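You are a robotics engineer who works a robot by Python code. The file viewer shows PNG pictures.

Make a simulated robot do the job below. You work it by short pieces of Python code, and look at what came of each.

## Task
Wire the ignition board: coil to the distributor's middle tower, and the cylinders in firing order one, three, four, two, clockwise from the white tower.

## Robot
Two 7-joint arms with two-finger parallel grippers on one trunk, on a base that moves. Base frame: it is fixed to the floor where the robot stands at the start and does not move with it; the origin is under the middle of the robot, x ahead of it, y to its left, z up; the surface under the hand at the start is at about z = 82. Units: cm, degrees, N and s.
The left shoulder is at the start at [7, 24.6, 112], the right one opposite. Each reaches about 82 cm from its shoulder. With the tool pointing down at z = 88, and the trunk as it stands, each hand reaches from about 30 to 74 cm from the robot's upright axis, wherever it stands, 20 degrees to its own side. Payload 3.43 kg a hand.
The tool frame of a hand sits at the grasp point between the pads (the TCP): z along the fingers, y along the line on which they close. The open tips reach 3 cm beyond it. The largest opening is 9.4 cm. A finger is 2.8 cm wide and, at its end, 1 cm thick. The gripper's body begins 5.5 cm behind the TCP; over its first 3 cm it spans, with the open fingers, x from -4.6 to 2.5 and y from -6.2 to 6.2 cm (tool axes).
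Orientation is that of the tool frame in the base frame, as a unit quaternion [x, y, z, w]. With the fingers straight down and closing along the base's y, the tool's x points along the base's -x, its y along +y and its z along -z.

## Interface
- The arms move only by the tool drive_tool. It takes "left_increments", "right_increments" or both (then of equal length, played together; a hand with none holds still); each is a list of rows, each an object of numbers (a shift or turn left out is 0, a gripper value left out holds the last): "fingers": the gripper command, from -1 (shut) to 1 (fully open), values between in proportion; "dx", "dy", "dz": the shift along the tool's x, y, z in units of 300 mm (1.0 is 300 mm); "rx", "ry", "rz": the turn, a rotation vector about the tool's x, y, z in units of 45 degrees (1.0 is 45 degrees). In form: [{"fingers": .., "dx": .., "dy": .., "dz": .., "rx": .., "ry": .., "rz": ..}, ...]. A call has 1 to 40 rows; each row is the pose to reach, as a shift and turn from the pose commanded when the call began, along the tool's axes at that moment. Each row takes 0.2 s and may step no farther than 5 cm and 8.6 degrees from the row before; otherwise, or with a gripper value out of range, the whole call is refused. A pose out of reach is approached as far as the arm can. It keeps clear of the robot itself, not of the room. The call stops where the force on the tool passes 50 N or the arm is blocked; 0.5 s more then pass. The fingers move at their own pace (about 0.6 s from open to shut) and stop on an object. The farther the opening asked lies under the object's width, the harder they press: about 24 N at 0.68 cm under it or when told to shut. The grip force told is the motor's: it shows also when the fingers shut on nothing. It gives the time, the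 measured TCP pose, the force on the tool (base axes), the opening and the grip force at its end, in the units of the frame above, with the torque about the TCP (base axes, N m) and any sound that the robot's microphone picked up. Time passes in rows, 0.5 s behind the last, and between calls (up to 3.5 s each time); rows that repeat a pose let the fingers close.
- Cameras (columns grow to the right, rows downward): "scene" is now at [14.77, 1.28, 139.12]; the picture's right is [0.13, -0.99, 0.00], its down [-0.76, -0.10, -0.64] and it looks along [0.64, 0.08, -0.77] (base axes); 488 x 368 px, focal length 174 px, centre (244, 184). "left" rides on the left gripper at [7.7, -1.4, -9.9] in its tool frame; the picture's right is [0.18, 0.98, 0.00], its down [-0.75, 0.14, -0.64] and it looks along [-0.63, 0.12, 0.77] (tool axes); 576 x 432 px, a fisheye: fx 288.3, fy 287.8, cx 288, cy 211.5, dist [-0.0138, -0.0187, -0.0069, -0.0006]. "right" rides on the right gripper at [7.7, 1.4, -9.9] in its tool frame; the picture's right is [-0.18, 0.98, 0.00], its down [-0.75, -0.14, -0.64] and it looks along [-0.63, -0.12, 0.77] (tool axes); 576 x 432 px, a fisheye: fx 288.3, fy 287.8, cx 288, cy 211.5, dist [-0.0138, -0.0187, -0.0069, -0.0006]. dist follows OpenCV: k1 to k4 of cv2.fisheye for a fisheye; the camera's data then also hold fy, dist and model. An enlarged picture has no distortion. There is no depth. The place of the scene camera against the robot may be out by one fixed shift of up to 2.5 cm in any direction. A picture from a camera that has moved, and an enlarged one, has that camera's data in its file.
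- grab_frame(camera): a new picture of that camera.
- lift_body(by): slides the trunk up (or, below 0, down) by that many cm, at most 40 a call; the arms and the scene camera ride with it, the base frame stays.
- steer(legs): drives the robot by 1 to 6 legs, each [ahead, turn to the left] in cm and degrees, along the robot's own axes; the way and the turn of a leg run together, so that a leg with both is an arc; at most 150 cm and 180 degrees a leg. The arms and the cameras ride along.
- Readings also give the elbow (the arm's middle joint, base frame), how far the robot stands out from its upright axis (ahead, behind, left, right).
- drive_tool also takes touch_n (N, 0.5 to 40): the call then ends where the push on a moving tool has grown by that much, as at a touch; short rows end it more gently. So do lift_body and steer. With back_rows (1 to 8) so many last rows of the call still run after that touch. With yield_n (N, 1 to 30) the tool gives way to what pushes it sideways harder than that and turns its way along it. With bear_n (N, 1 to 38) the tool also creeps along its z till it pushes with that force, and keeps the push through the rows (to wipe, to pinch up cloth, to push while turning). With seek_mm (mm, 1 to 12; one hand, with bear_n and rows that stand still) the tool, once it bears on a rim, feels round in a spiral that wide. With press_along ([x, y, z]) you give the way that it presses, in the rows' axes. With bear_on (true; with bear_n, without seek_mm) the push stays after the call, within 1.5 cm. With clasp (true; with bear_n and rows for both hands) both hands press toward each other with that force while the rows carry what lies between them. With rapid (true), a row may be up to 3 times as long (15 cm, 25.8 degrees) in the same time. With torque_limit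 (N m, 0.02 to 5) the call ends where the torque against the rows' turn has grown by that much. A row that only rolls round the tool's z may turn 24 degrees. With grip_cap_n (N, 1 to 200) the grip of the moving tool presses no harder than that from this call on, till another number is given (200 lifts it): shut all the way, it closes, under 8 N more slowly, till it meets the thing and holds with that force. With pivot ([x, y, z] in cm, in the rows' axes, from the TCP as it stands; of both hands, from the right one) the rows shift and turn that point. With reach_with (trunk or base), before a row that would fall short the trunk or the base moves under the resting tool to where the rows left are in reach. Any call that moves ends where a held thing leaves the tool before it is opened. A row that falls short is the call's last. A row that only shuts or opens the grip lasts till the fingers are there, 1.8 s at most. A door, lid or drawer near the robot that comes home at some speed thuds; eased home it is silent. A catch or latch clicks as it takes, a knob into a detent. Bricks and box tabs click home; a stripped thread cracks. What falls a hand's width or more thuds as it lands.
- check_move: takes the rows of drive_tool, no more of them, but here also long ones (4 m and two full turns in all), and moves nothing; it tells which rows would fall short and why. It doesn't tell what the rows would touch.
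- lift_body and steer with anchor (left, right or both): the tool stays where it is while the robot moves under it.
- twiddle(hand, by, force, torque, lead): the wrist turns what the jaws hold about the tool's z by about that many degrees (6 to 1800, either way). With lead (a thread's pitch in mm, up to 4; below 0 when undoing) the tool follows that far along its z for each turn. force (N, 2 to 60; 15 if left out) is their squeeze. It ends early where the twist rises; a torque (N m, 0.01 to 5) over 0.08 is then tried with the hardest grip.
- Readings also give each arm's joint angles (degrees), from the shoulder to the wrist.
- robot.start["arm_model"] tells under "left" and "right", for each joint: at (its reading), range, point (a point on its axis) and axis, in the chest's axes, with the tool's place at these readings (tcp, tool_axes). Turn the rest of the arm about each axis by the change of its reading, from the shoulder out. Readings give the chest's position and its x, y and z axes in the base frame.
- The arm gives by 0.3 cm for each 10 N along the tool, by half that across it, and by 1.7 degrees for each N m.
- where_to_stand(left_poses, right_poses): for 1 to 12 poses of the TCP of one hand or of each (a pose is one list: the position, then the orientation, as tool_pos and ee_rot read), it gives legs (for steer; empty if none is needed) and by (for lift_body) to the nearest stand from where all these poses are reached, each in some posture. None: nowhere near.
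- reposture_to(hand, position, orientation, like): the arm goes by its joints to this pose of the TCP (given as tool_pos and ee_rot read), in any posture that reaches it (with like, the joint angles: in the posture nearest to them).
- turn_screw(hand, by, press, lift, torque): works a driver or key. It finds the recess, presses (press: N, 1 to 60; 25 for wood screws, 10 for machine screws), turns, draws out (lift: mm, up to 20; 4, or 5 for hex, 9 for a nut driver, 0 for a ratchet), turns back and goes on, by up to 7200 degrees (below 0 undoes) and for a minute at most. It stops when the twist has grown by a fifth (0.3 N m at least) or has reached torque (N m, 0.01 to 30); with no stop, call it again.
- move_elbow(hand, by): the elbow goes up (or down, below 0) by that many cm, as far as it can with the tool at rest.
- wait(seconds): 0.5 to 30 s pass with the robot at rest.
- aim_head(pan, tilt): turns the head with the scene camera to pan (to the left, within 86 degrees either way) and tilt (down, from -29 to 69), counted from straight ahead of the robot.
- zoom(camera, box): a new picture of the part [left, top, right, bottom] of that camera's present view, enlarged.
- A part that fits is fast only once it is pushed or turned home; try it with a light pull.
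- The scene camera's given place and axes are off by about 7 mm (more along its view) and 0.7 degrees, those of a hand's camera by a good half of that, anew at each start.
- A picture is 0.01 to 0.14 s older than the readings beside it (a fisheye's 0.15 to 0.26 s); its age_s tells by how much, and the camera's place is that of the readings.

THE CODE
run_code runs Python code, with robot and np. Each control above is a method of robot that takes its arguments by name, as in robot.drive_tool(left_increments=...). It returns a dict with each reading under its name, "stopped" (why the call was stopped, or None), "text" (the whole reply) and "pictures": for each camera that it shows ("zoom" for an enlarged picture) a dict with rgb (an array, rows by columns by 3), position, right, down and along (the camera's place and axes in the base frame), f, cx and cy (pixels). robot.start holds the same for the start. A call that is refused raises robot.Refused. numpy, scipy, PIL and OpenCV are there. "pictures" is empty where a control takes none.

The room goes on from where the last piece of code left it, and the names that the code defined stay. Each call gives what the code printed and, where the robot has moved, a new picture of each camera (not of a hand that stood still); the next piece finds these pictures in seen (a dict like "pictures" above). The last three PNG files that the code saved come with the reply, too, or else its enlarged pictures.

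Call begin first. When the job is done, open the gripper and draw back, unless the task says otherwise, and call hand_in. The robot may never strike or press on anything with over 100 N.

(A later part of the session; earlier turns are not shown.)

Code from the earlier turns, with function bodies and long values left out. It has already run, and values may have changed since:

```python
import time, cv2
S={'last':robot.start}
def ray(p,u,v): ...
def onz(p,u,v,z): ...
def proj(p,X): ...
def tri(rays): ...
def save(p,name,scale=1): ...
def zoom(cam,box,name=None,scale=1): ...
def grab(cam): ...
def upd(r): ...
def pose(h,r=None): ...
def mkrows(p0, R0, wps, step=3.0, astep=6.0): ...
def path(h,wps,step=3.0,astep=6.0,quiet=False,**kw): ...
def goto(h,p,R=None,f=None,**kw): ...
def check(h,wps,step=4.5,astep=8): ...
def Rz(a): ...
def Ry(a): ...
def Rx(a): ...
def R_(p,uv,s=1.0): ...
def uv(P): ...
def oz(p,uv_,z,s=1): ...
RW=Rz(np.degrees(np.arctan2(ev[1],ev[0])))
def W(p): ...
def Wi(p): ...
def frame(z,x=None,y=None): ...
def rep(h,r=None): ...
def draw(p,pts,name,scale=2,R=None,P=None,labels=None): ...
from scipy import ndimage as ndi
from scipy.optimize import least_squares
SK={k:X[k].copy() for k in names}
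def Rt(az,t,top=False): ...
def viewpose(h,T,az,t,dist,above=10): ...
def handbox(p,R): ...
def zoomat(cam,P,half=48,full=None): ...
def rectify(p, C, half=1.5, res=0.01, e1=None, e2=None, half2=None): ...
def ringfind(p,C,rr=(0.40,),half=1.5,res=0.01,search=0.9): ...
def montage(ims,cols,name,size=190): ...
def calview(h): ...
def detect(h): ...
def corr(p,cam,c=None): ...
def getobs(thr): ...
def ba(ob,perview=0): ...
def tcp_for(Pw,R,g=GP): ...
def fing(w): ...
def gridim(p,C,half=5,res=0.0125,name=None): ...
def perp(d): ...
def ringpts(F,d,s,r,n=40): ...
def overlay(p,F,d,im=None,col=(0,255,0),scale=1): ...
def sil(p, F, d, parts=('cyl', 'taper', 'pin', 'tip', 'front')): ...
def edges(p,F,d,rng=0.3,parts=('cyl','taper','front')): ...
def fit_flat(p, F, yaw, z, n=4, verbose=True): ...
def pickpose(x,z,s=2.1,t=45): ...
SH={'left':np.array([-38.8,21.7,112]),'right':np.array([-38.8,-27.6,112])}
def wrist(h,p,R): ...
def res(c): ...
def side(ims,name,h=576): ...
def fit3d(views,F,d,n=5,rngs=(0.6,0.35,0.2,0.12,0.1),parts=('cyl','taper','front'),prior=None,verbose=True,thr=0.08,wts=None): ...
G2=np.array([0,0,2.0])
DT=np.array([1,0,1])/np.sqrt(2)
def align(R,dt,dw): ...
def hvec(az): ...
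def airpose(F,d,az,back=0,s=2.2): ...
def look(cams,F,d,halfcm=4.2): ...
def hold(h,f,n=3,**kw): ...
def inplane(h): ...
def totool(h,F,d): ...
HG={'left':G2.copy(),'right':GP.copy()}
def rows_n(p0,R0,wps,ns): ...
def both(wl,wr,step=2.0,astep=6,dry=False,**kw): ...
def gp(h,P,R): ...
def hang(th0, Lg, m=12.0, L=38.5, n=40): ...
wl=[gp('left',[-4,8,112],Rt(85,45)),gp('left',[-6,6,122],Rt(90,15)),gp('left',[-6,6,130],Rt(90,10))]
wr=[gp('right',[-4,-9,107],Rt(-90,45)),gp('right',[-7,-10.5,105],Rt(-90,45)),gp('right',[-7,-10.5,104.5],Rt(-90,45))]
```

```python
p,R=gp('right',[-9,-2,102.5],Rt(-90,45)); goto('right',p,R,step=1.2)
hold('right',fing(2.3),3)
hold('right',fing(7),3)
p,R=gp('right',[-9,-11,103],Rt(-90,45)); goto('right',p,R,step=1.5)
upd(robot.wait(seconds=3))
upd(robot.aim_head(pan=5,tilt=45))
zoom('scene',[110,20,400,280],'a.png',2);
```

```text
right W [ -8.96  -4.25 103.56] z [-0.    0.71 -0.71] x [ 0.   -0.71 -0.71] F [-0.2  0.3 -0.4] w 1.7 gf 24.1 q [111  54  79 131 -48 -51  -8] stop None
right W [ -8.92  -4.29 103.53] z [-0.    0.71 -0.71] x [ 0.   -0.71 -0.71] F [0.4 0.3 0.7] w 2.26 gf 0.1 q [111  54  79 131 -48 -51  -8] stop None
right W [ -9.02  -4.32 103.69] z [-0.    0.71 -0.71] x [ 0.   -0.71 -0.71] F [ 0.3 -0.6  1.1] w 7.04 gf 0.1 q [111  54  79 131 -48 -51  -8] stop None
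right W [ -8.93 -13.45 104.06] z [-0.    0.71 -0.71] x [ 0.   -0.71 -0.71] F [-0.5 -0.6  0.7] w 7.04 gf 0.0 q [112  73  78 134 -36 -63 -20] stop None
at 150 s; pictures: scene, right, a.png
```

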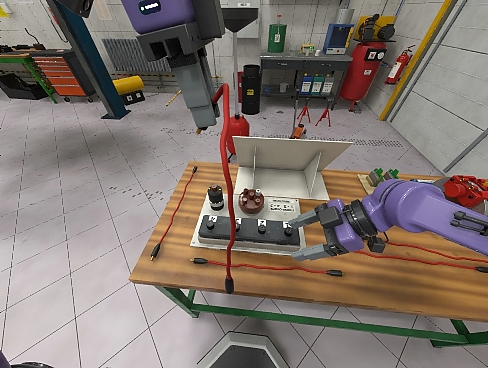

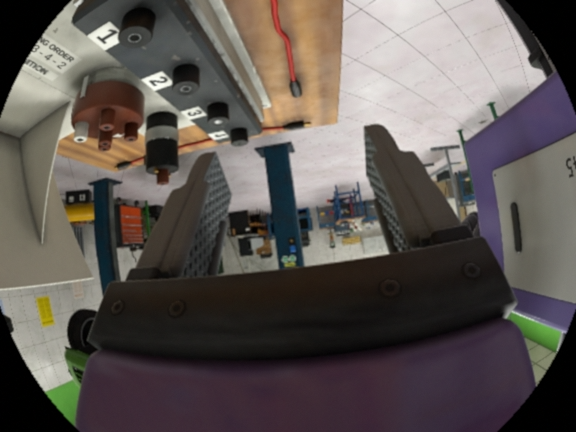

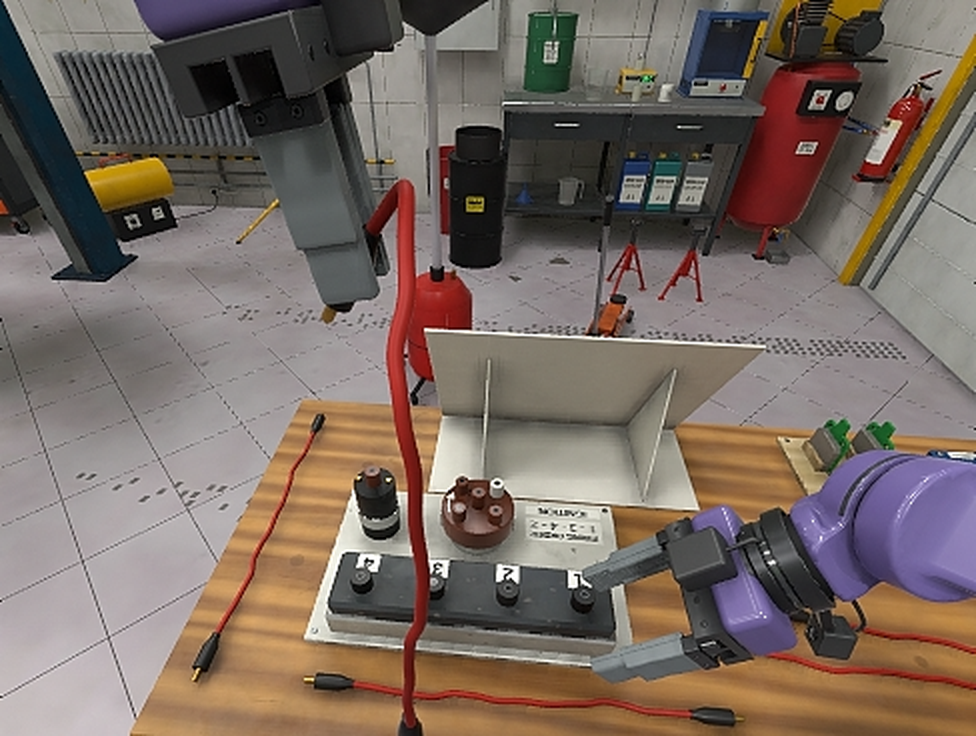

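```python
r=upd(robot.lift_body(by=8)); rep('left'); rep('right'); print(r['chest position'])
for h in SH: SH[h][2]=r['chest position'][2]
wl=[gp('left',[-7,9,135],Rt(45,10)),gp('left',[-8,10,132],Rt(0,10))]
wr=[gp('right',[-5,-17,107],Rt(-80,45)),gp('right',[-6,-14,102],Rt(-70,45))]
both(wl,wr,dry=True)
both(wl,wr,step=1.0,astep=2.6)
upd(robot.aim_head(pan=0,tilt=58))
upd(robot.wait(seconds=3))
zoom('scene',[130,40,370,240],'a.png',2);
```

```text
left W [ -6.03   6.25 140.05] z [-0.   -0.17 -0.99] x [-0.    0.99 -0.17] F [ 0.9 -0.1 -0.7] w 1.65 gf 23.5 q [ 157   26   65   79   19 -130    9] stop None
right W [ -9.11 -13.41 112.12] z [-0.    0.71 -0.7 ] x [ 0.   -0.7  -0.71] F [-0.5 -1.   0.8] w 7.04 gf 0.2 q [110  73  81 134 -36 -64 -20] stop None
[12.77, 2.76, 119.75]
rows 16 back-to-back [31.7 31.7 38.1 38.1]
every row is in reach
rows 36 back-to-back [31.4 31.4 38.1 38.1]
left W [ -8.23  10.14 133.98] z [ 0.17  0.   -0.99] x [-0.98  0.01 -0.17] F [ 0.3 -0.1 -1.1] w 1.64 gf 23.5 q [ 156   39   72  102   -1 -124  104] stop None
right W [ -6.74 -16.23 103.08] z [ 0.24  0.66 -0.71] x [-0.24 -0.67 -0.71] F [ 0.1  0.4 -0.2] w 7.04 gf 0.0 q [102  80  70 140 -70 -46  -6] stop None
at 167 s; pictures: scene, right, left, a.png
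```

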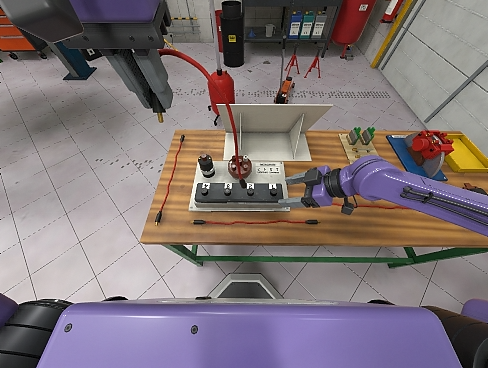

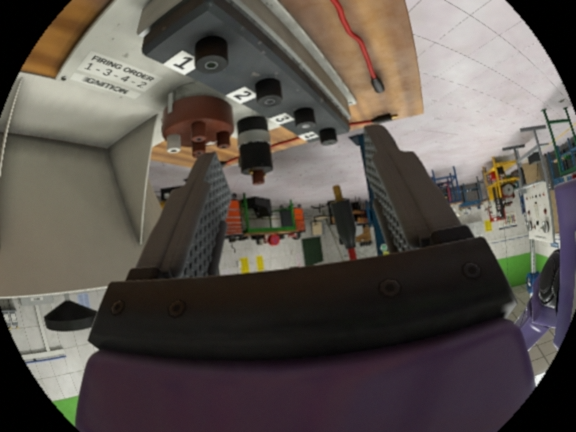

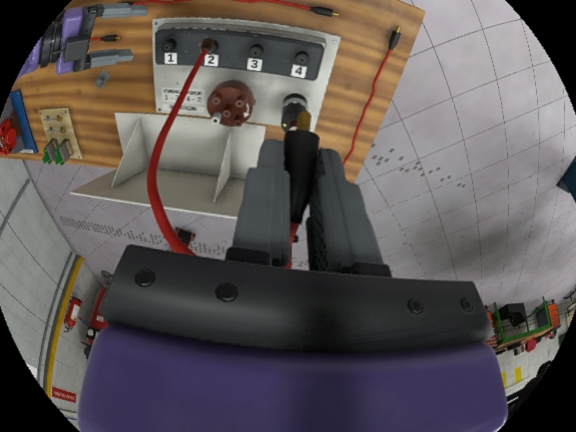

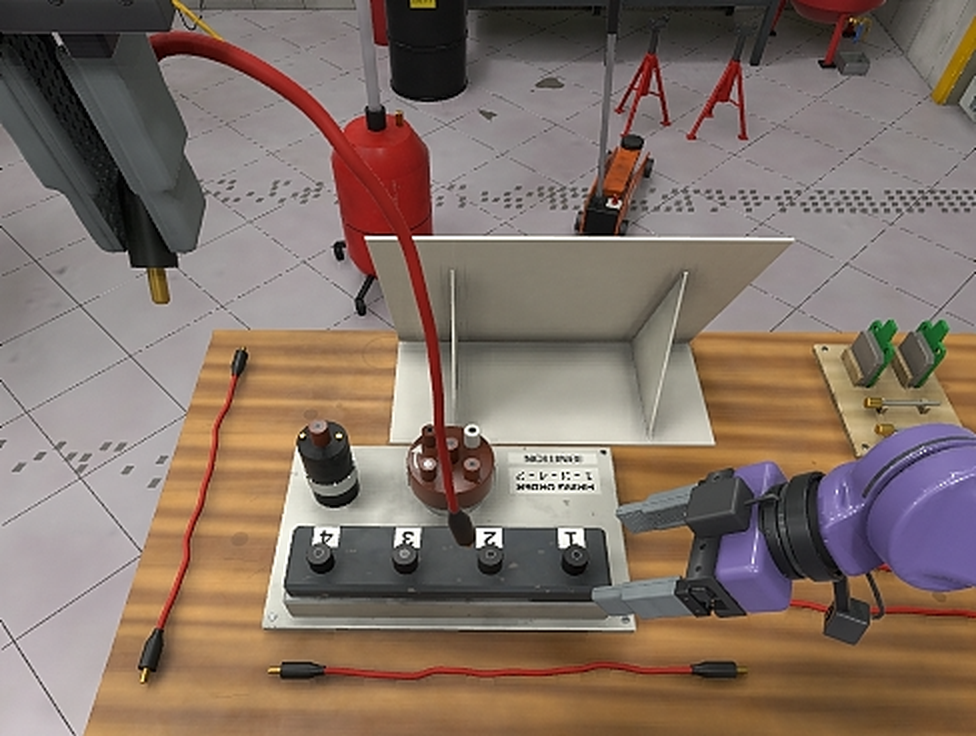

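```python
fs=corr(grab('scene'),'scene'); fr=corr(grab('right'),'right')
P,e=tri([ray(fs,243.5,183.5),ray(fr,344,217)]); print(Wi(P),e)
d=RW.apply([0,0,-1.]); F=P+d*1.6
vs=look(['scene','right'],F,d)
F,d=fit3d(vs,F,d)
side([overlay(v,F,d) for v in vs],'a.png')
```

```text
[ -4.64  -2.03 103.52] [0.013373270661475659, 0.013373270661488385]
F [ -4.5   -2.13 101.95] d [ 0.04 -0.2  -0.98] n 95 med 0.019
at 167 s; pictures: a.png
```

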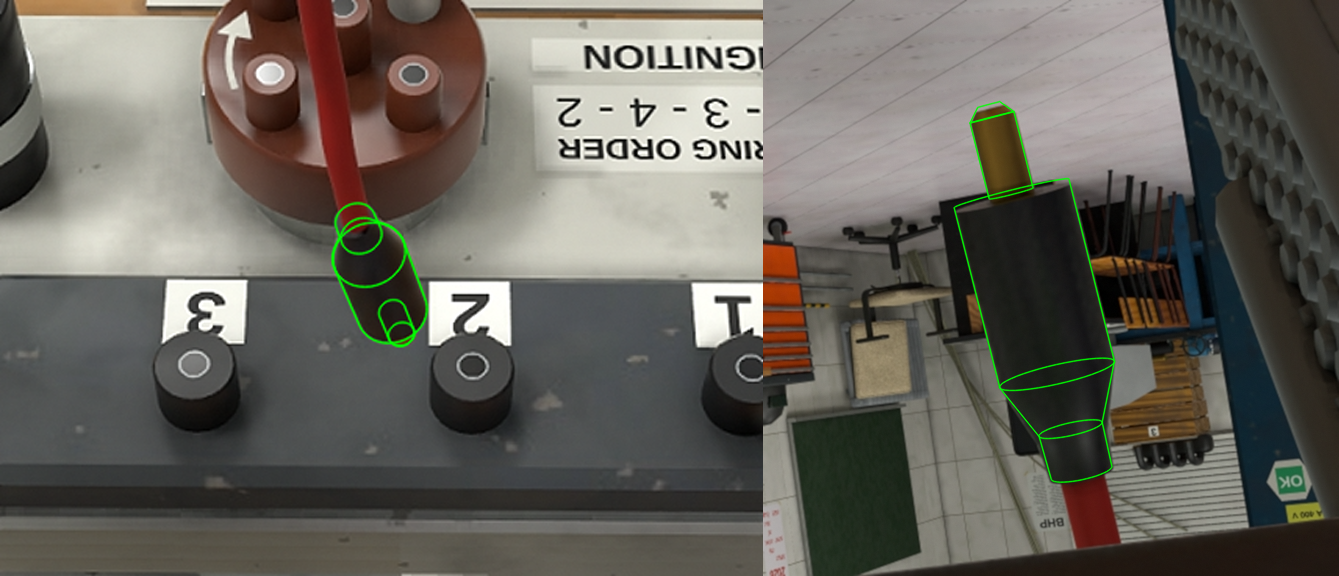

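```python
p,R=airpose(F,d,-70,3.0)
goto('right',p,R,f=fing(4.5),step=1.5,astep=4)
vs=look(['scene','right'],F,d)
F,d=fit3d(vs,F,d)
ims=[overlay(v,F,d) for v in vs]
p,R=airpose(F,d,-70,0)
goto('right',p,R,step=1)
vs=look(['scene','right'],F,d)
F2,d2=fit3d(vs,F,d,rngs=(0.25,0.15,0.1))
print(totool('right',F2,d2),G2+2.2*DT)
side([ims[1]]+[overlay(v,F2,d2) for v in vs],'a.png',h=450)
```

```text
right W [ -5.98  -5.43 105.73] z [ 0.28  0.51 -0.81] x [-0.22 -0.79 -0.57] F [ 0.   1.  -0.2] w 4.5 gf 0.0 q [110  49  73 134 -83 -55  33] stop None
F [ -4.7   -1.87 101.91] d [ 0.04 -0.18 -0.98] n 94 med 0.013
right W [ -5.47  -2.6  105.73] z [ 0.28  0.53 -0.8 ] x [-0.22 -0.78 -0.59] F [0.2 0.1 0.5] w 4.5 gf 0.1 q [109  43  75 131 -85 -55  36] stop None
F [ -4.71  -2.18 101.88] d [ 0.01 -0.25 -0.97] n 77 med 0.01
(array([ 1.76, -0.17,  3.53]), array([0.76, 0.01, 0.65])) [1.56 0.   3.56]
at 172 s; pictures: scene, right, a.png
```

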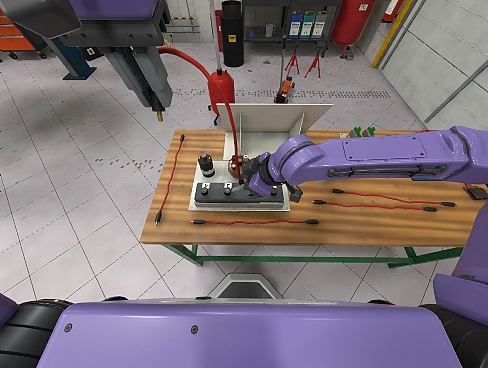

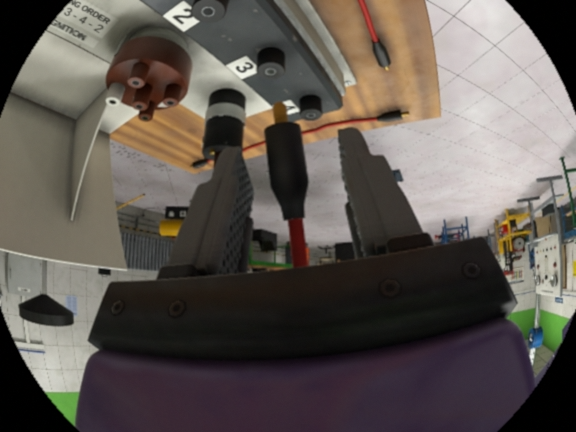

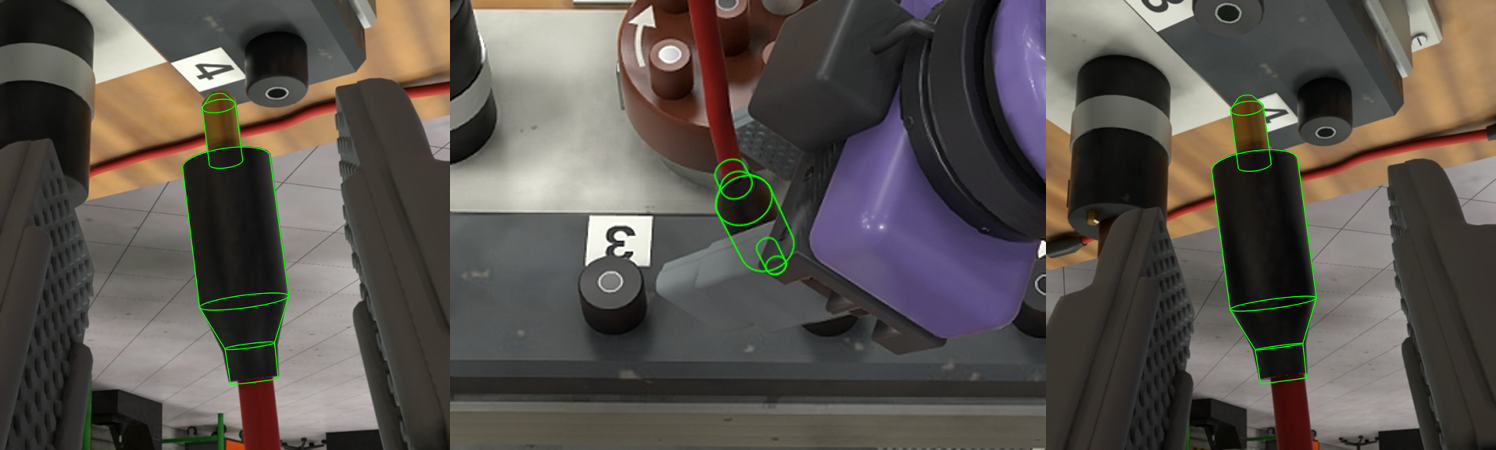

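```python
hold('right',fing(2.5),2); hold('right',-1)
HG['right']=G2.copy()
wl=[gp('left',[-5,10,120],Rt(0,25)),gp('left',[-2,11,107],Rt(0,45))]
wr=[gp('right',[0,-2,106],Rt(-80,45)),gp('right',[8,1,107],Rt(-90,45))]
both(wl,wr,dry=True)
both(wl,wr,step=1.2,astep=4)
zoom('scene',[150,60,330,210],'a.png',2);
```

```text
right W [ -5.53  -2.63 105.72] z [ 0.28  0.53 -0.8 ] x [-0.22 -0.78 -0.59] F [-0.7 -0.5  0.1] w 2.54 gf 0.1 q [109  43  75 131 -85 -55  36] stop None
right W [ -5.51  -2.6  105.7 ] z [ 0.28  0.53 -0.8 ] x [-0.22 -0.78 -0.59] F [0.7 0.4 0.2] w 1.69 gf 23.8 q [109  43  75 131 -85 -55  36] stop None
rows 14 back-to-back [28.1 13.9 28.1 14.1]
left hand would fall short: row 13, 14 (row 13: joint 4 at its end (1 is at the shoulder); short by 0.9 cm and 1.0 degrees; the last pose is in reach with the trunk moved by -10.0 cm; with reach_with the robot looks for a place from which the rows are in reach)
rows 23 back-to-back [28.7 13.9 28.7 14.1]
left W [ -3.98  10.68 111.31] z [ 0.65 -0.   -0.76] x [-0.76 -0.01 -0.65] F [-0.1  0.8 -1.4] w 1.64 gf 24.4 q [134  52  64 144 -83 -89 121] stop None
right W [  6.56  -0.87 108.2 ] z [ 0.02  0.71 -0.71] x [-0.02 -0.71 -0.71] F [ 0.2 -0.5 -0.5] w 1.68 gf 23.7 q [ 93  35  88  95 -46 -60 -21] stop None
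at 182 s; pictures: scene, right, left, a.png
```

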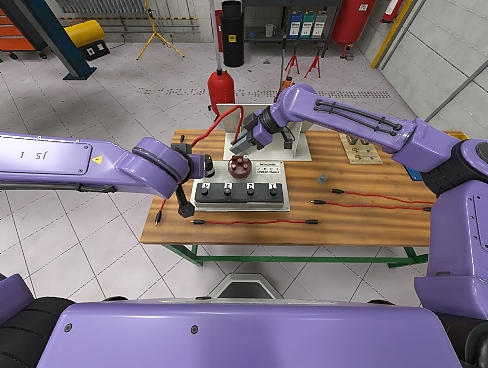

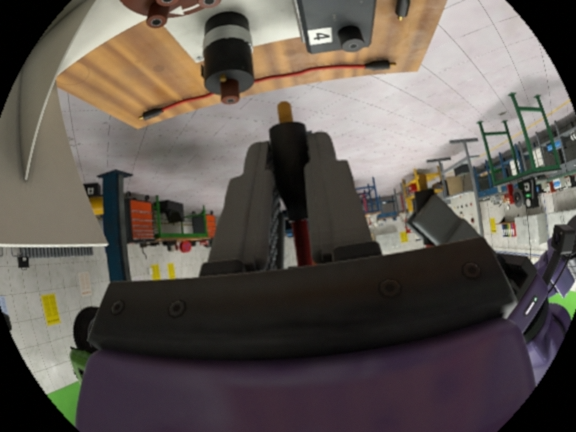

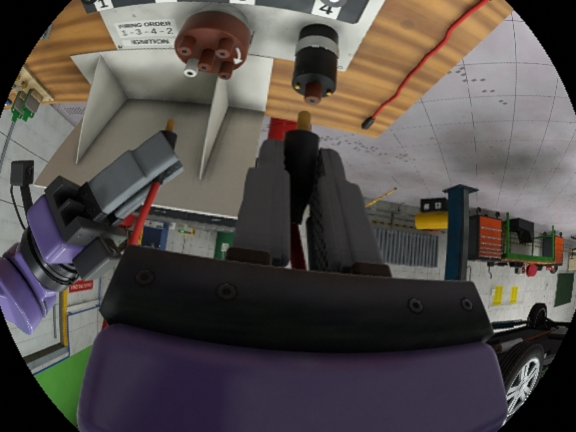

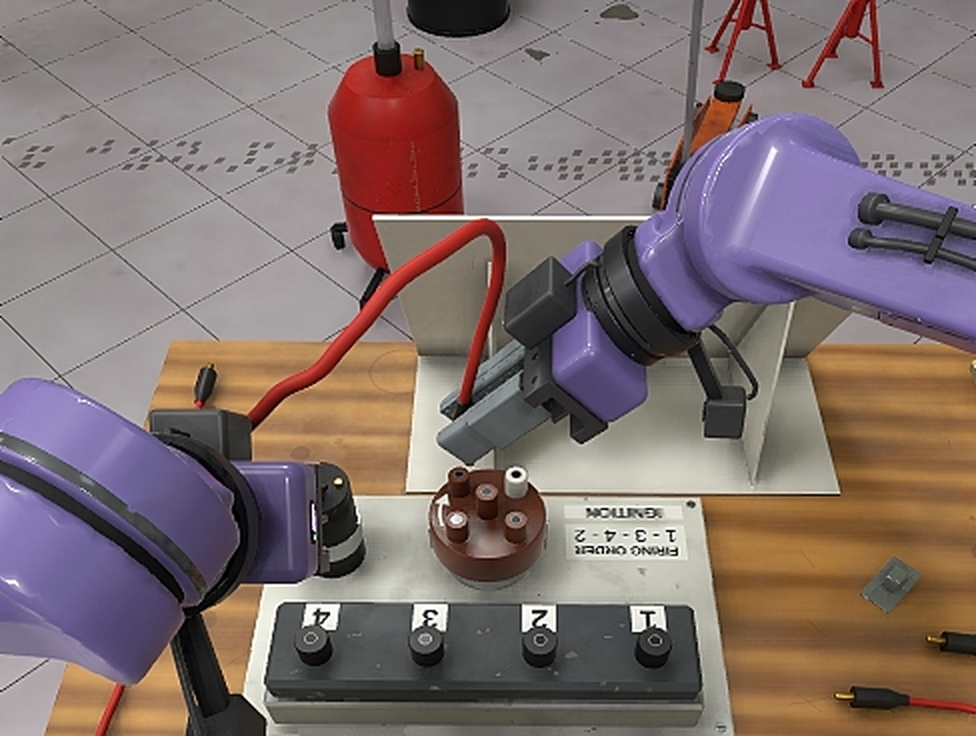

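```python
def hand_boxes(h):
    p,R=pose(h); w=S['last'][h+'_grip_width']/2; B=[]
    for sg in(-1,1):
        for (y0,y1,z0,z1) in((w+0.02,w+1.1,0.3,3.0),(w-0.12,w+1.75,-5.5,0.45)):
            ys=sorted((sg*y0,sg*y1)); B.append((p,R,np.array([-1.42,ys[0],z0]),np.array([1.42,ys[1],z1])))
    B.append((p,R,np.array([-2.4,-6.2,-12]),np.array([2.4,6.2,-5.4]))); B.append((p,R,np.array([-4.6,-2.2,-9]),np.array([0,2.2,-5.4])))
    return B
def blocked(c,P,boxes):
    for p,R,lo,hi in boxes:
        o=R.inv().apply(c-p); e=R.inv().apply(P-p)-o; e[abs(e)<1e-9]=1e-9
        t0=(lo-o)/e; t1=(hi-o)/e; a=np.minimum(t0,t1).max(); b=np.maximum(t0,t1).min()
        if a<b and a<0.995 and b>0: return True
    return False
def sil2(p,F,d):
    c=p['position']; w=c-F; wp=w-d*(w@d); D=np.linalg.norm(wp); n0=wp/D; n1=np.cross(d,n0); out=[]
    def sd(s,r,sg,slope=0):
        ca=np.clip((r+slope*(w@d-s))/D,-0.9,0.9); nn=n0*ca+sg*n1*np.sqrt(1-ca*ca); return F+d*s+r*nn,nn-slope*d
    far=-1 if w@d>0 else 1
    for sg in(-1,1):
        out+=[sd(s,0.885,sg) for s in np.linspace(-2.7,-0.1,14)]
        out+=[sd(s,0.885+(s+2.87)*0.4545,sg,0.4545) for s in np.linspace(-3.6,-3.05,3)]
        out+=[sd(s,0.48,sg) for s in np.linspace(-4.35,-3.95,4)]
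        out+=[sd(s,0.34,sg) for s in np.linspace(0.2,1.1,8)]
        for y in(0.45,0.55,0.65,0.75): out.append((F+far*n0*np.sqrt(0.885**2-y*y)+n1*sg*y,d))
        for y in(0.03,0.07,0.11): out.append((F+d*1.4+far*n0*np.sqrt(0.18**2-y*y)+n1*sg*y,d))
        for y in(0.05,0.13,0.2):
            if (c-(F-4.45*d))@d>0: out.append((F-d*4.45+n0*np.sqrt(0.47**2-y*y)+n1*sg*y,-d))
            else: out.append((F-d*4.45+n0*np.sqrt(0.34**2-y*y)+n1*sg*y,-d))
    return out
def selfocc(c,P,F,d):
    # hidden by the plug's own thick body?
    ts=np.linspace(0.08,4,50)[:,None]; v=(c-P)/np.linalg.norm(c-P); Q=P+ts*v-F; s=Q@d; r=np.linalg.norm(Q-s[:,None]*d,axis=1)
    rr=np.where(s>-2.87,0.885,0.885+(s+2.87)*0.4545)
    return bool(np.any((s<-0.02)&(s>-3.75)&(r<rr-0.05)))
def fit2(views,F,d,boxes=(),rngs=(0.35,0.2,0.12,0.08),prior=None,wts=None,verbose=True,shift=False):
    F=np.array(F,float); d=np.array(d,float)/np.linalg.norm(d); wts=wts or [1]*len(views)
    Gs=[np.sqrt(cv2.GaussianBlur(p['rgb'].astype(np.float32),(0,0),1.0)+4) for p in views]
    for rng in rngs:
        e1,e2=perp(d); F0,d0=F.copy(),d.copy(); Es=[]
        def mk(x):
            dd=d0+x[3]*e1+x[4]*e2; dd/=np.linalg.norm(dd); return F0+x[:3],dd
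        for p,g in zip(views,Gs):
            E=[]
            for P,nn in sil2(p,F,d):
                c=p['position']; view=(P-c)/np.linalg.norm(P-c); nn=nn-view*(nn@view); nn/=np.linalg.norm(nn)
                if selfocc(c,P,F,d) or any(blocked(c,P+k*nn,boxes) for k in(-0.1,0.0)): E.append(None); continue
                ts=np.arange(-rng-0.04,rng+0.04+1e-9,0.005); qs=proj(p,P+ts[:,None]*nn)
                if qs.min()<1 or qs[:,0].max()>g.shape[1]-2 or qs[:,1].max()>g.shape[0]-2: E.append(None); continue
                v=np.stack([ndi.map_coordinates(g[...,k],[qs[:,1],qs[:,0]],order=1) for k in range(3)],1)
                m=np.linalg.norm(ndi.gaussian_filter1d(v,2.5,order=1,axis=0),axis=1); i=int(np.argmax(np.minimum(m,0.25+0.2*m)*np.exp(-(ts/rng)**2*0.7)))
                while 0<i<len(ts)-1 and max(m[i-1],m[i+1])>m[i]: i+=1 if m[i+1]>m[i-1] else -1
                E.append(P+ts[i]*nn if (3<i<len(ts)-4 and m[i]>0.04) else None)
            Es.append(E)
        def res(x):
            o=[];Fx,dx=mk(x)
            for p,E,w_ in zip(views,Es,wts):
                c=p['position']
                for e,(P,nn) in zip(E,sil2(p,Fx,dx)):
                    if e is None: continue
                    D=np.linalg.norm(P-c); view=(P-c)/D; nn=nn-view*(nn@view); nn/=np.linalg.norm(nn)
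                    ve=e-c; o.append(w_*((c+ve*(D/(ve@view))-P)@nn))
            o+=list(x[:3]*0.03)+list(x[3:]*0.1)
            if prior is not None: o+=list(prior(Fx,dx))
            return np.array(o)
        s=least_squares(res,np.zeros(5),loss='cauchy',f_scale=max(0.03,rng/4)); F,d=mk(s.x)
    if verbose: print('F',Wi(F),'d',RW.inv().apply(d).round(3),'n',[sum(e is not None for e in E) for E in Es],'med',np.median(abs(s.fun)).round(3))
    return F,d,Es
def show(views,F,d,Es,name='a.png',h=576):
    ims=[]
    for p,E in zip(views,Es):
        im=overlay(p,F,d)
        for e in E:
            if e is not None: cv2.circle(im,tuple(np.round(proj(p,e)[0]).astype(int).tolist()),2,(255,0,255),-1)
        ims.append(im)
    side(ims,name,h)
IH={'left':(G2+2.2*DT,DT.copy()),'right':(G2+2.2*DT,DT.copy())}
def plug(h):
    p,R=pose(h); return p+R.apply(IH[h][0]),R.apply(IH[h][1])
upd(robot.wait(seconds=0.5))
bx=hand_boxes('left')+hand_boxes('right')
for h,o in(('right','left'),('left','right')):
    F,d=plug(h); vs=look([h,o],F,d)
    F,d,Es=fit2(vs,F,d,bx); print(h,totool(h,F,d)); show(vs,F,d,Es,h+'.png')
```

```text
F [  6.41   0.49 104.74] d [-0.01 -0.02 -1.  ] n [55, 48] med 0.01
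right (array([1.47, 0.22, 3.41]), array([0.72, 0.02, 0.69]))
F [ -2.84  10.72 107.6 ] d [-0.04 -0.   -1.  ] n [42, 40] med 0.01
left (array([1.59, 0.04, 3.5 ]), array([0.68, 0.  , 0.73]))
at 183 s; pictures: scene, right.png, left.png
```

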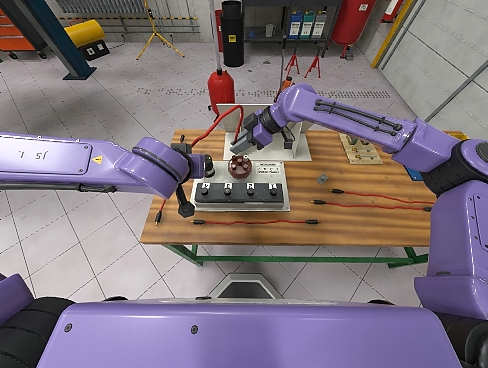

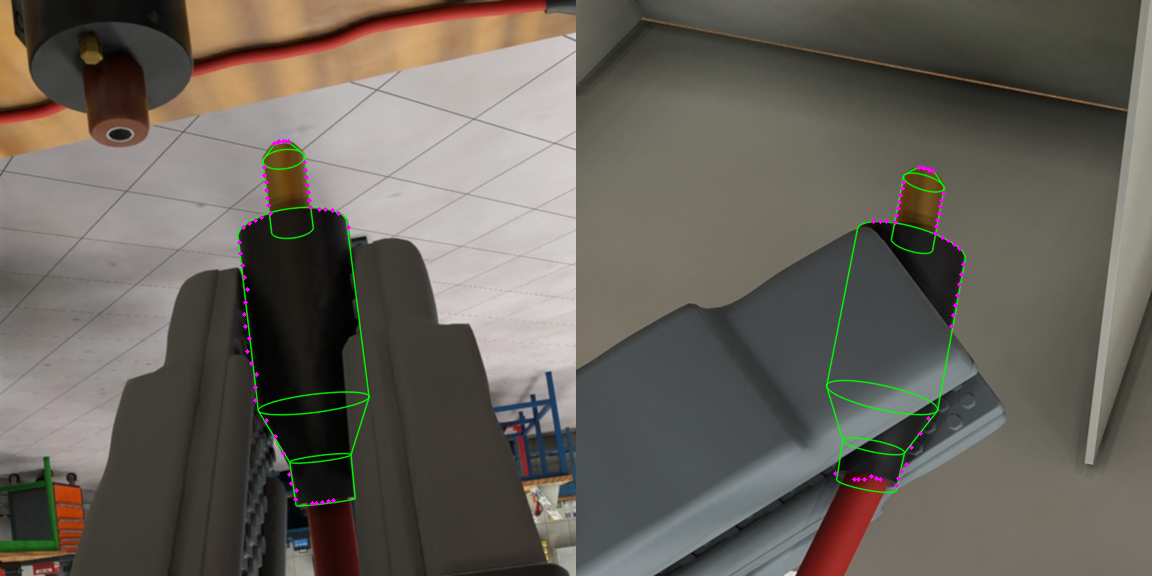

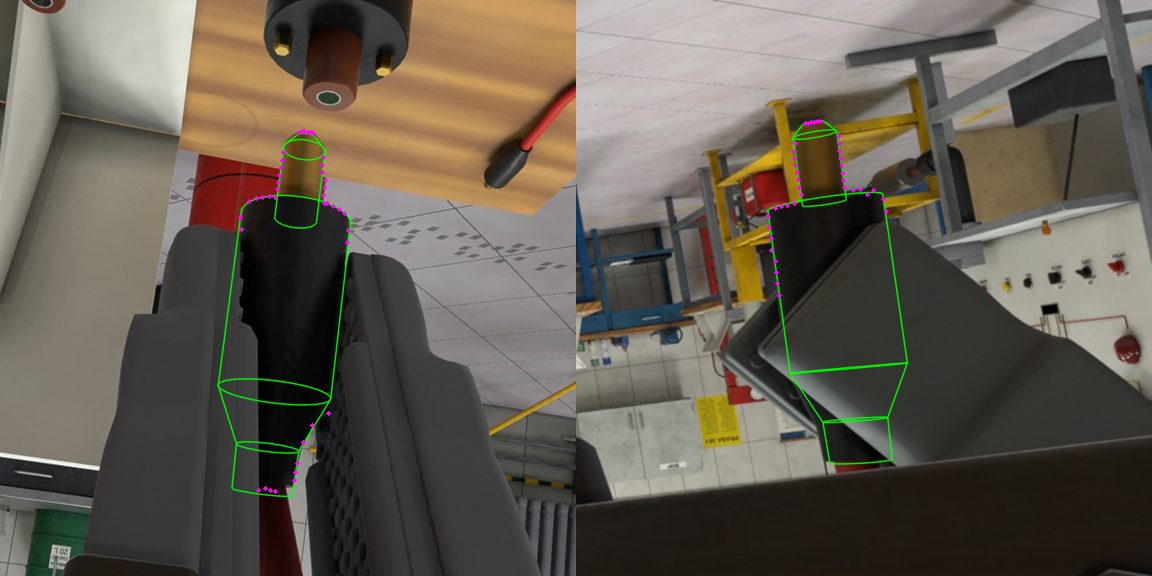

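```python
IH['right']=(np.array([1.47,0.15,3.41]),np.array([0.715,0,0.70])/np.linalg.norm([0.715,0,0.70]))
IH['left']=(np.array([1.59,0.02,3.5]),np.array([0.70,0,0.714])/np.linalg.norm([0.70,0,0.714]))
DOWN=np.array([0,0,-1.]); UP=-DOWN
def place(h,Fb,az):
    R=align(Rt(az,45),IH[h][1],DOWN); return Fb-R.apply(IH[h][0]),R
def shift(h,dB,n=None,step=0.5,tail=0,**kw):
    p,R=pose(h); dB=np.array(dB,float); n=n or max(1,int(np.ceil(np.linalg.norm(dB)/step)))
    rows=[dict(zip(('dx','dy','dz'),(R.inv().apply(dB*i/n)/30).tolist())) for i in range(1,n+1)]
    rows+=[rows[-1]]*tail
    r=upd(robot.drive_tool(**{h+'_increments':rows},**kw)); rep(h,r); return r
def relmeas(h,k,cams,name='a.png',half=3.6):
    bx=hand_boxes('left')+hand_boxes('right')
    F,d=plug(h); vs=look(cams,F+DOWN*1.0,d,half)
    rays=[];Ps=[]
    for v in vs:
        P,s,im=ringfind(v,SK[k],rr=(0.41,0.49),search=0.8); Ps.append((P,s))
        c=v['position']; rays.append((c,(P-c)/np.linalg.norm(P-c)))
    F,d,Es=fit2(vs,F,d,bx)
    # shift that brings the pin tip over the socket, from each camera's sideways offset
    tip=F+1.4*d; A=[];b=[]
    for (c,e),(P,s) in zip(rays,Ps):
        n=np.cross(e,UP); n/=np.linalg.norm(n); A.append(n[:2]); b.append((P-tip)@n)
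    Sx,err=tri(rays); dxy=np.linalg.lstsq(np.vstack([A,np.eye(2)*0.02]),np.r_[b,0,0],rcond=None)[0]
    print('ring',[(Wi(P),int(s)) for P,s in Ps],'tri',Wi(Sx),np.round(err,2),'map',Wi(SK[k]))
    print('tip',Wi(tip),'lat',np.round(b,2),'shift(W)',RW.inv().apply([*dxy,0]),'gap',round(tip[2]-Sx[2],2),'tool',totool(h,F,d))
    ims=[]
    for v,E,(P,s) in zip(vs,Es,Ps):
        im=overlay(v,F,d)
        q=proj(v,ringpts(P,UP,0,0.49)); cv2.polylines(im,[np.round(q*16).astype(np.int32)],True,(0,255,255),1,cv2.LINE_AA,4)
        ims.append(im)
    side(ims,name)
    return np.array([*dxy,0]),F,d
wl=[place('left',SK['c4']+UP*6,0)]; wr=[place('right',SK['nl']+UP*5,-90)]
both(wl,wr,dry=True)
both(wl,wr,step=1.2,astep=4)
goto('right',*place('right',SK['nl']+UP*2.4,-90),step=0.8)
dxy,F,d=relmeas('right','nl',['right','left'])
```

```text
rows 6 back-to-back [14.2 14.2 15.3 15.3]
every row is in reach
rows 9 back-to-back [14.1 14.1 15.3 15.3]
left W [ -1.34  12.23 101.12] z [ 0.7   0.   -0.71] x [-0.71  0.   -0.7 ] F [-0.6  0.8  0.1] w 1.64 gf 24.7 q [ 118   52   53  142 -114  -84  127] stop None
right W [11.47  0.73 99.97] z [ 0.    0.72 -0.7 ] x [-0.   -0.7  -0.72] F [-0.  -0.9 -0.5] w 1.68 gf 24.1 q [ 83  26  89  77 -45 -60 -35] stop None
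right W [11.45  0.46 97.24] z [ 0.    0.72 -0.7 ] x [-0.   -0.7  -0.72] F [-0.4 -0.6 -0.3] w 1.68 gf 24.2 q [ 80  25  88  76 -46 -58 -38] stop None
F [11.19  1.78 93.79] d [-0.01 -0.01 -1.  ] n [47, 41] med 0.015
ring [(array([11.14,  2.1 , 91.48]), 8936), (array([11.13,  2.02, 91.48]), 15472)] tri [11.12  2.03 91.5 ] [0.02 0.02] map [11.23  2.06 91.48]
tip [11.18  1.77 92.39] lat [-0.07 -0.22] shift(W) [-0.05  0.25  0.  ] gap 0.89 tool (array([1.55, 0.26, 3.36]), array([0.72, 0.01, 0.69]))
at 187 s; pictures: scene, right, left, a.png
```

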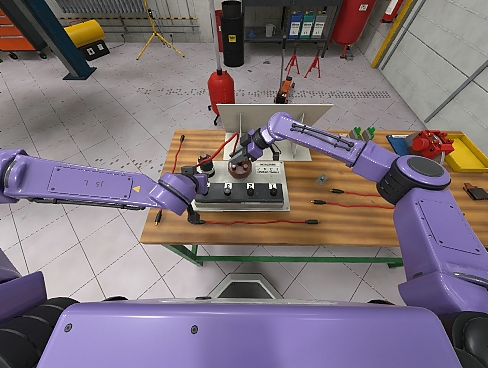

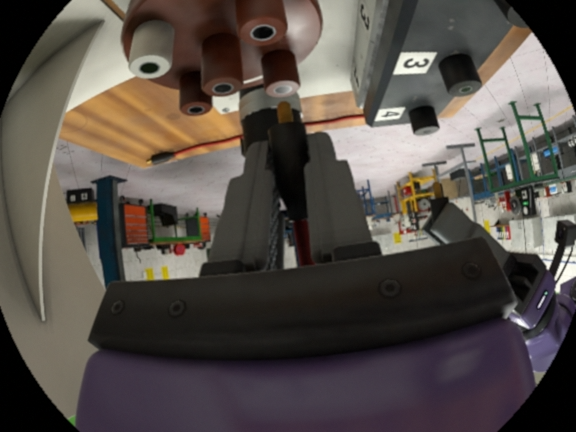

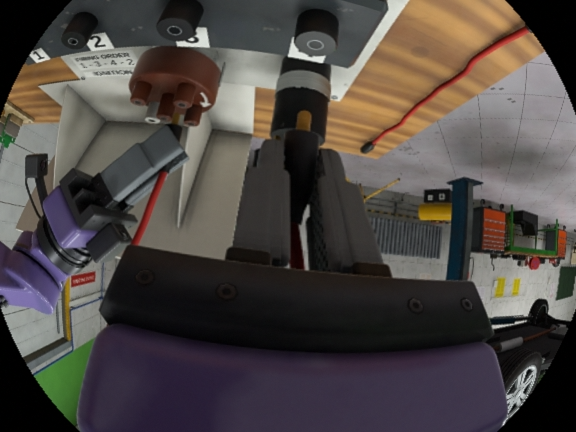

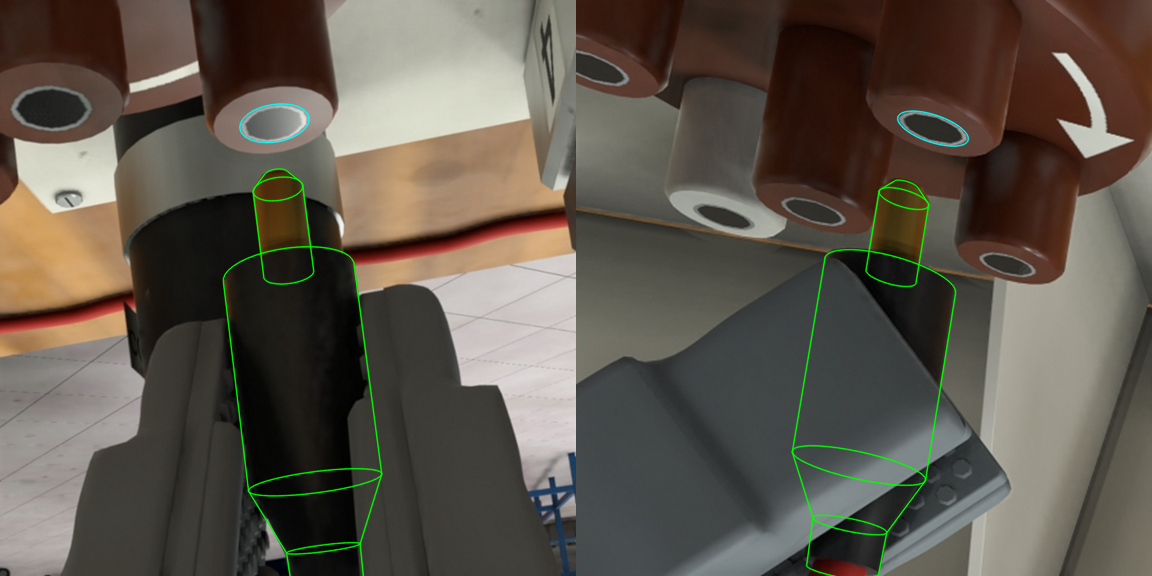

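```python
IH['right']=totool('right',F,d)
shift('right',dxy+DOWN*0.55,n=2,tail=1)
dxy,F,d=relmeas('right','nl',['right','left'])
```

```text
right W [11.14  0.88 96.63] z [ 0.    0.72 -0.7 ] x [-0.   -0.7  -0.72] F [-0.4 -0.3 -0.5] w 1.68 gf 24.5 q [ 80  25  88  76 -46 -57 -39] stop None
F [11.02  2.12 93.25] d [-0.01 -0.01 -1.  ] n [46, 36] med 0.012
ring [(array([11.02,  2.09, 91.48]), 7661), (array([11.13,  2.01, 91.48]), 13038)] tri [11.02  2.04 91.51] [0.01 0.01] map [11.23  2.06 91.48]
tip [11.    2.11 91.86] lat [0.01 0.05] shift(W) [ 0.01 -0.06  0.  ] gap 0.34 tool (array([1.55, 0.12, 3.24]), array([0.72, 0.01, 0.69]))
at 188 s; pictures: scene, right, a.png
```

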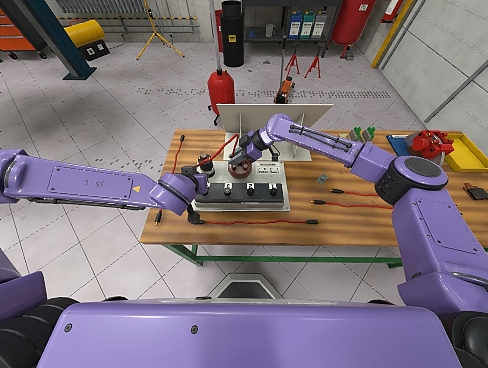

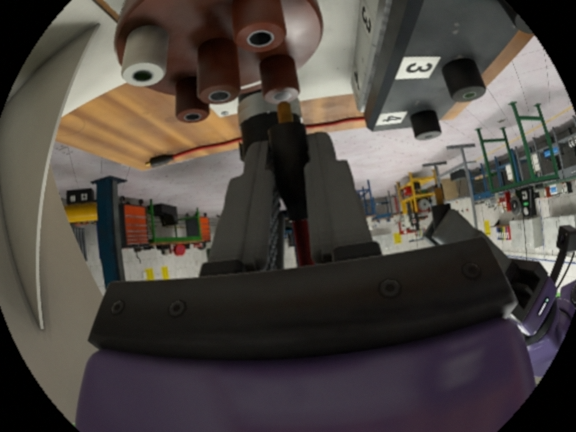

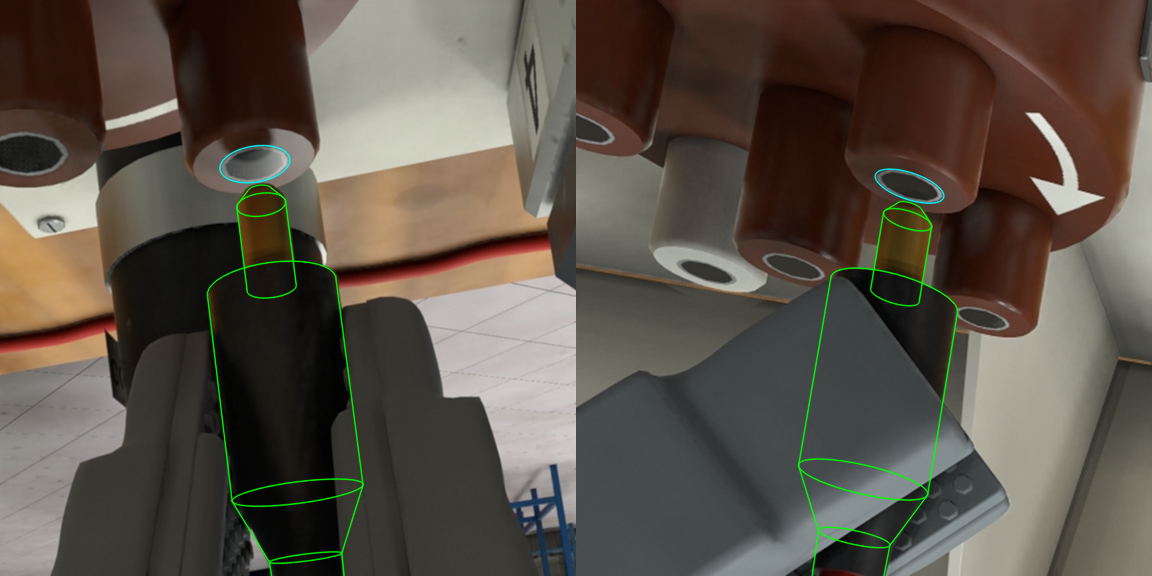

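```python
z0=pose('right')[0][2]
r=shift('right',dxy*0.7,n=1)
r=shift('right',DOWN*1.75,step=0.1,touch_n=6,tail=2)
print(z0-pose('right')[0][2]); print([l for l in r['text'].split('\n') if 'sound' in l or 'moment' in l or 'mean' in l])
vs=look(['right','left'],SK['nl']+UP*0.3+DOWN*1.0,DOWN,3.0); side([v['rgb'] for v in vs],'a.png')
```

```text
right W [11.15  0.88 96.67] z [ 0.    0.72 -0.7 ] x [-0.   -0.7  -0.72] F [ 0.2 -0.  -0.4] w 1.68 gf 24.1 q [ 80  25  88  76 -46 -57 -39] stop None
right W [11.29  0.76 95.49] z [-0.    0.72 -0.7 ] x [-0.   -0.7  -0.72] F [-0.   0.3  0.5] w 1.68 gf 23.6 q [ 79  24  88  75 -46 -56 -40] stop stopped in row 18 (right hand): the force on the tool changed by as much as was asked; the commanded pose now lies on the row's line, as far along as the tool got
1.1400000000000006
['left_moment: [0.02, 0.0, 0.0]', 'right_moment: [0.05, 0.01, 0.02]']
at 193 s; pictures: scene, right, a.png
```

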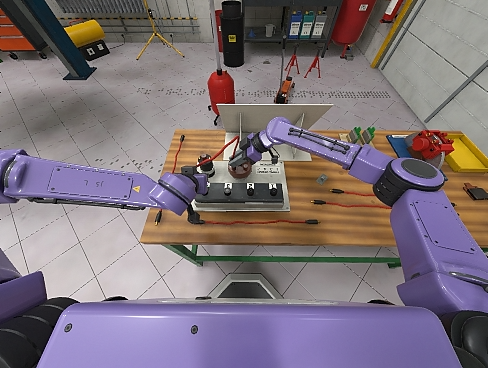

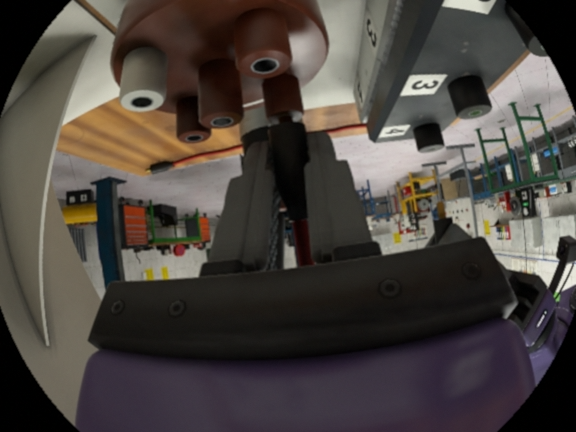

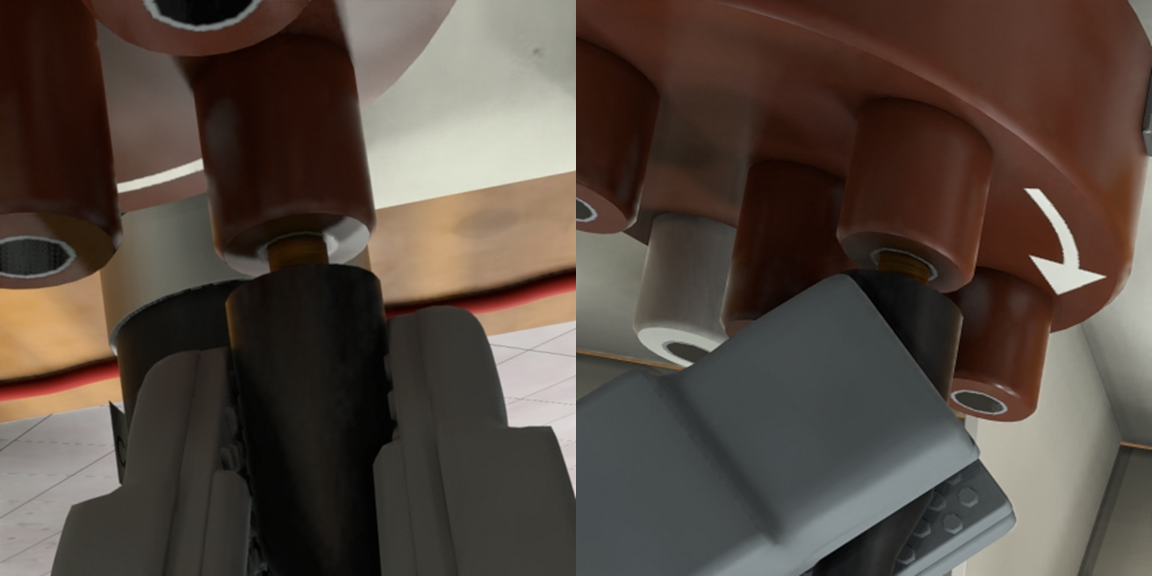

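```python
def extra(r):
    return [l for l in r['text'].split('\n') if not any(l.startswith(k) for k in('time_s','left_','right_','trunk','robot x','stands','chest','head pan','left joints','right joints'))]
for i in range(5):
    r=shift('right',DOWN*0.2,n=2,tail=2); print('   depth',round(z0-pose('right')[0][2],2),extra(r))
    if r['right_ft_force'][2]>22: break
vs=look(['right','left'],SK['nl']+UP*0.3+DOWN*1.0,DOWN,3.0); side([v['rgb'] for v in vs],'a.png')
```

```text
right W [11.26  0.75 95.49] z [ 0.    0.72 -0.7 ] x [ 0.   -0.7  -0.72] F [2.1 0.2 4.6] w 1.68 gf 24.4 q [ 79  24  88  75 -46 -56 -40] stop None
   depth 1.14 []
right W [11.27  0.74 95.46] z [ 0.    0.72 -0.69] x [ 0.   -0.69 -0.72] F [ 0.3 -0.6  6.9] w 1.68 gf 24.3 q [ 79  24  88  75 -46 -56 -41] stop None
   depth 1.17 []
right W [11.2   0.77 95.42] z [ 0.    0.72 -0.69] x [ 0.   -0.69 -0.72] F [ 1.9 -1.1  9.6] w 1.68 gf 24.3 q [ 79  24  88  75 -46 -56 -41] stop None
   depth 1.21 []
right W [11.28  0.67 95.28] z [ 0.    0.72 -0.69] x [-0.   -0.69 -0.72] F [-0.6 -1.  11.8] w 1.68 gf 23.6 q [ 79  24  88  75 -46 -56 -41] stop None
   depth 1.35 []
right W [11.09  0.81 94.99] z [ 0.    0.72 -0.69] x [-0.   -0.69 -0.72] F [ 0.4  0.1 10.4] w 1.68 gf 24.1 q [ 78  24  88  75 -46 -56 -41] stop None
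   depth 1.64 ['heard: snap']
at 197 s; pictures: scene, right, a.png
```

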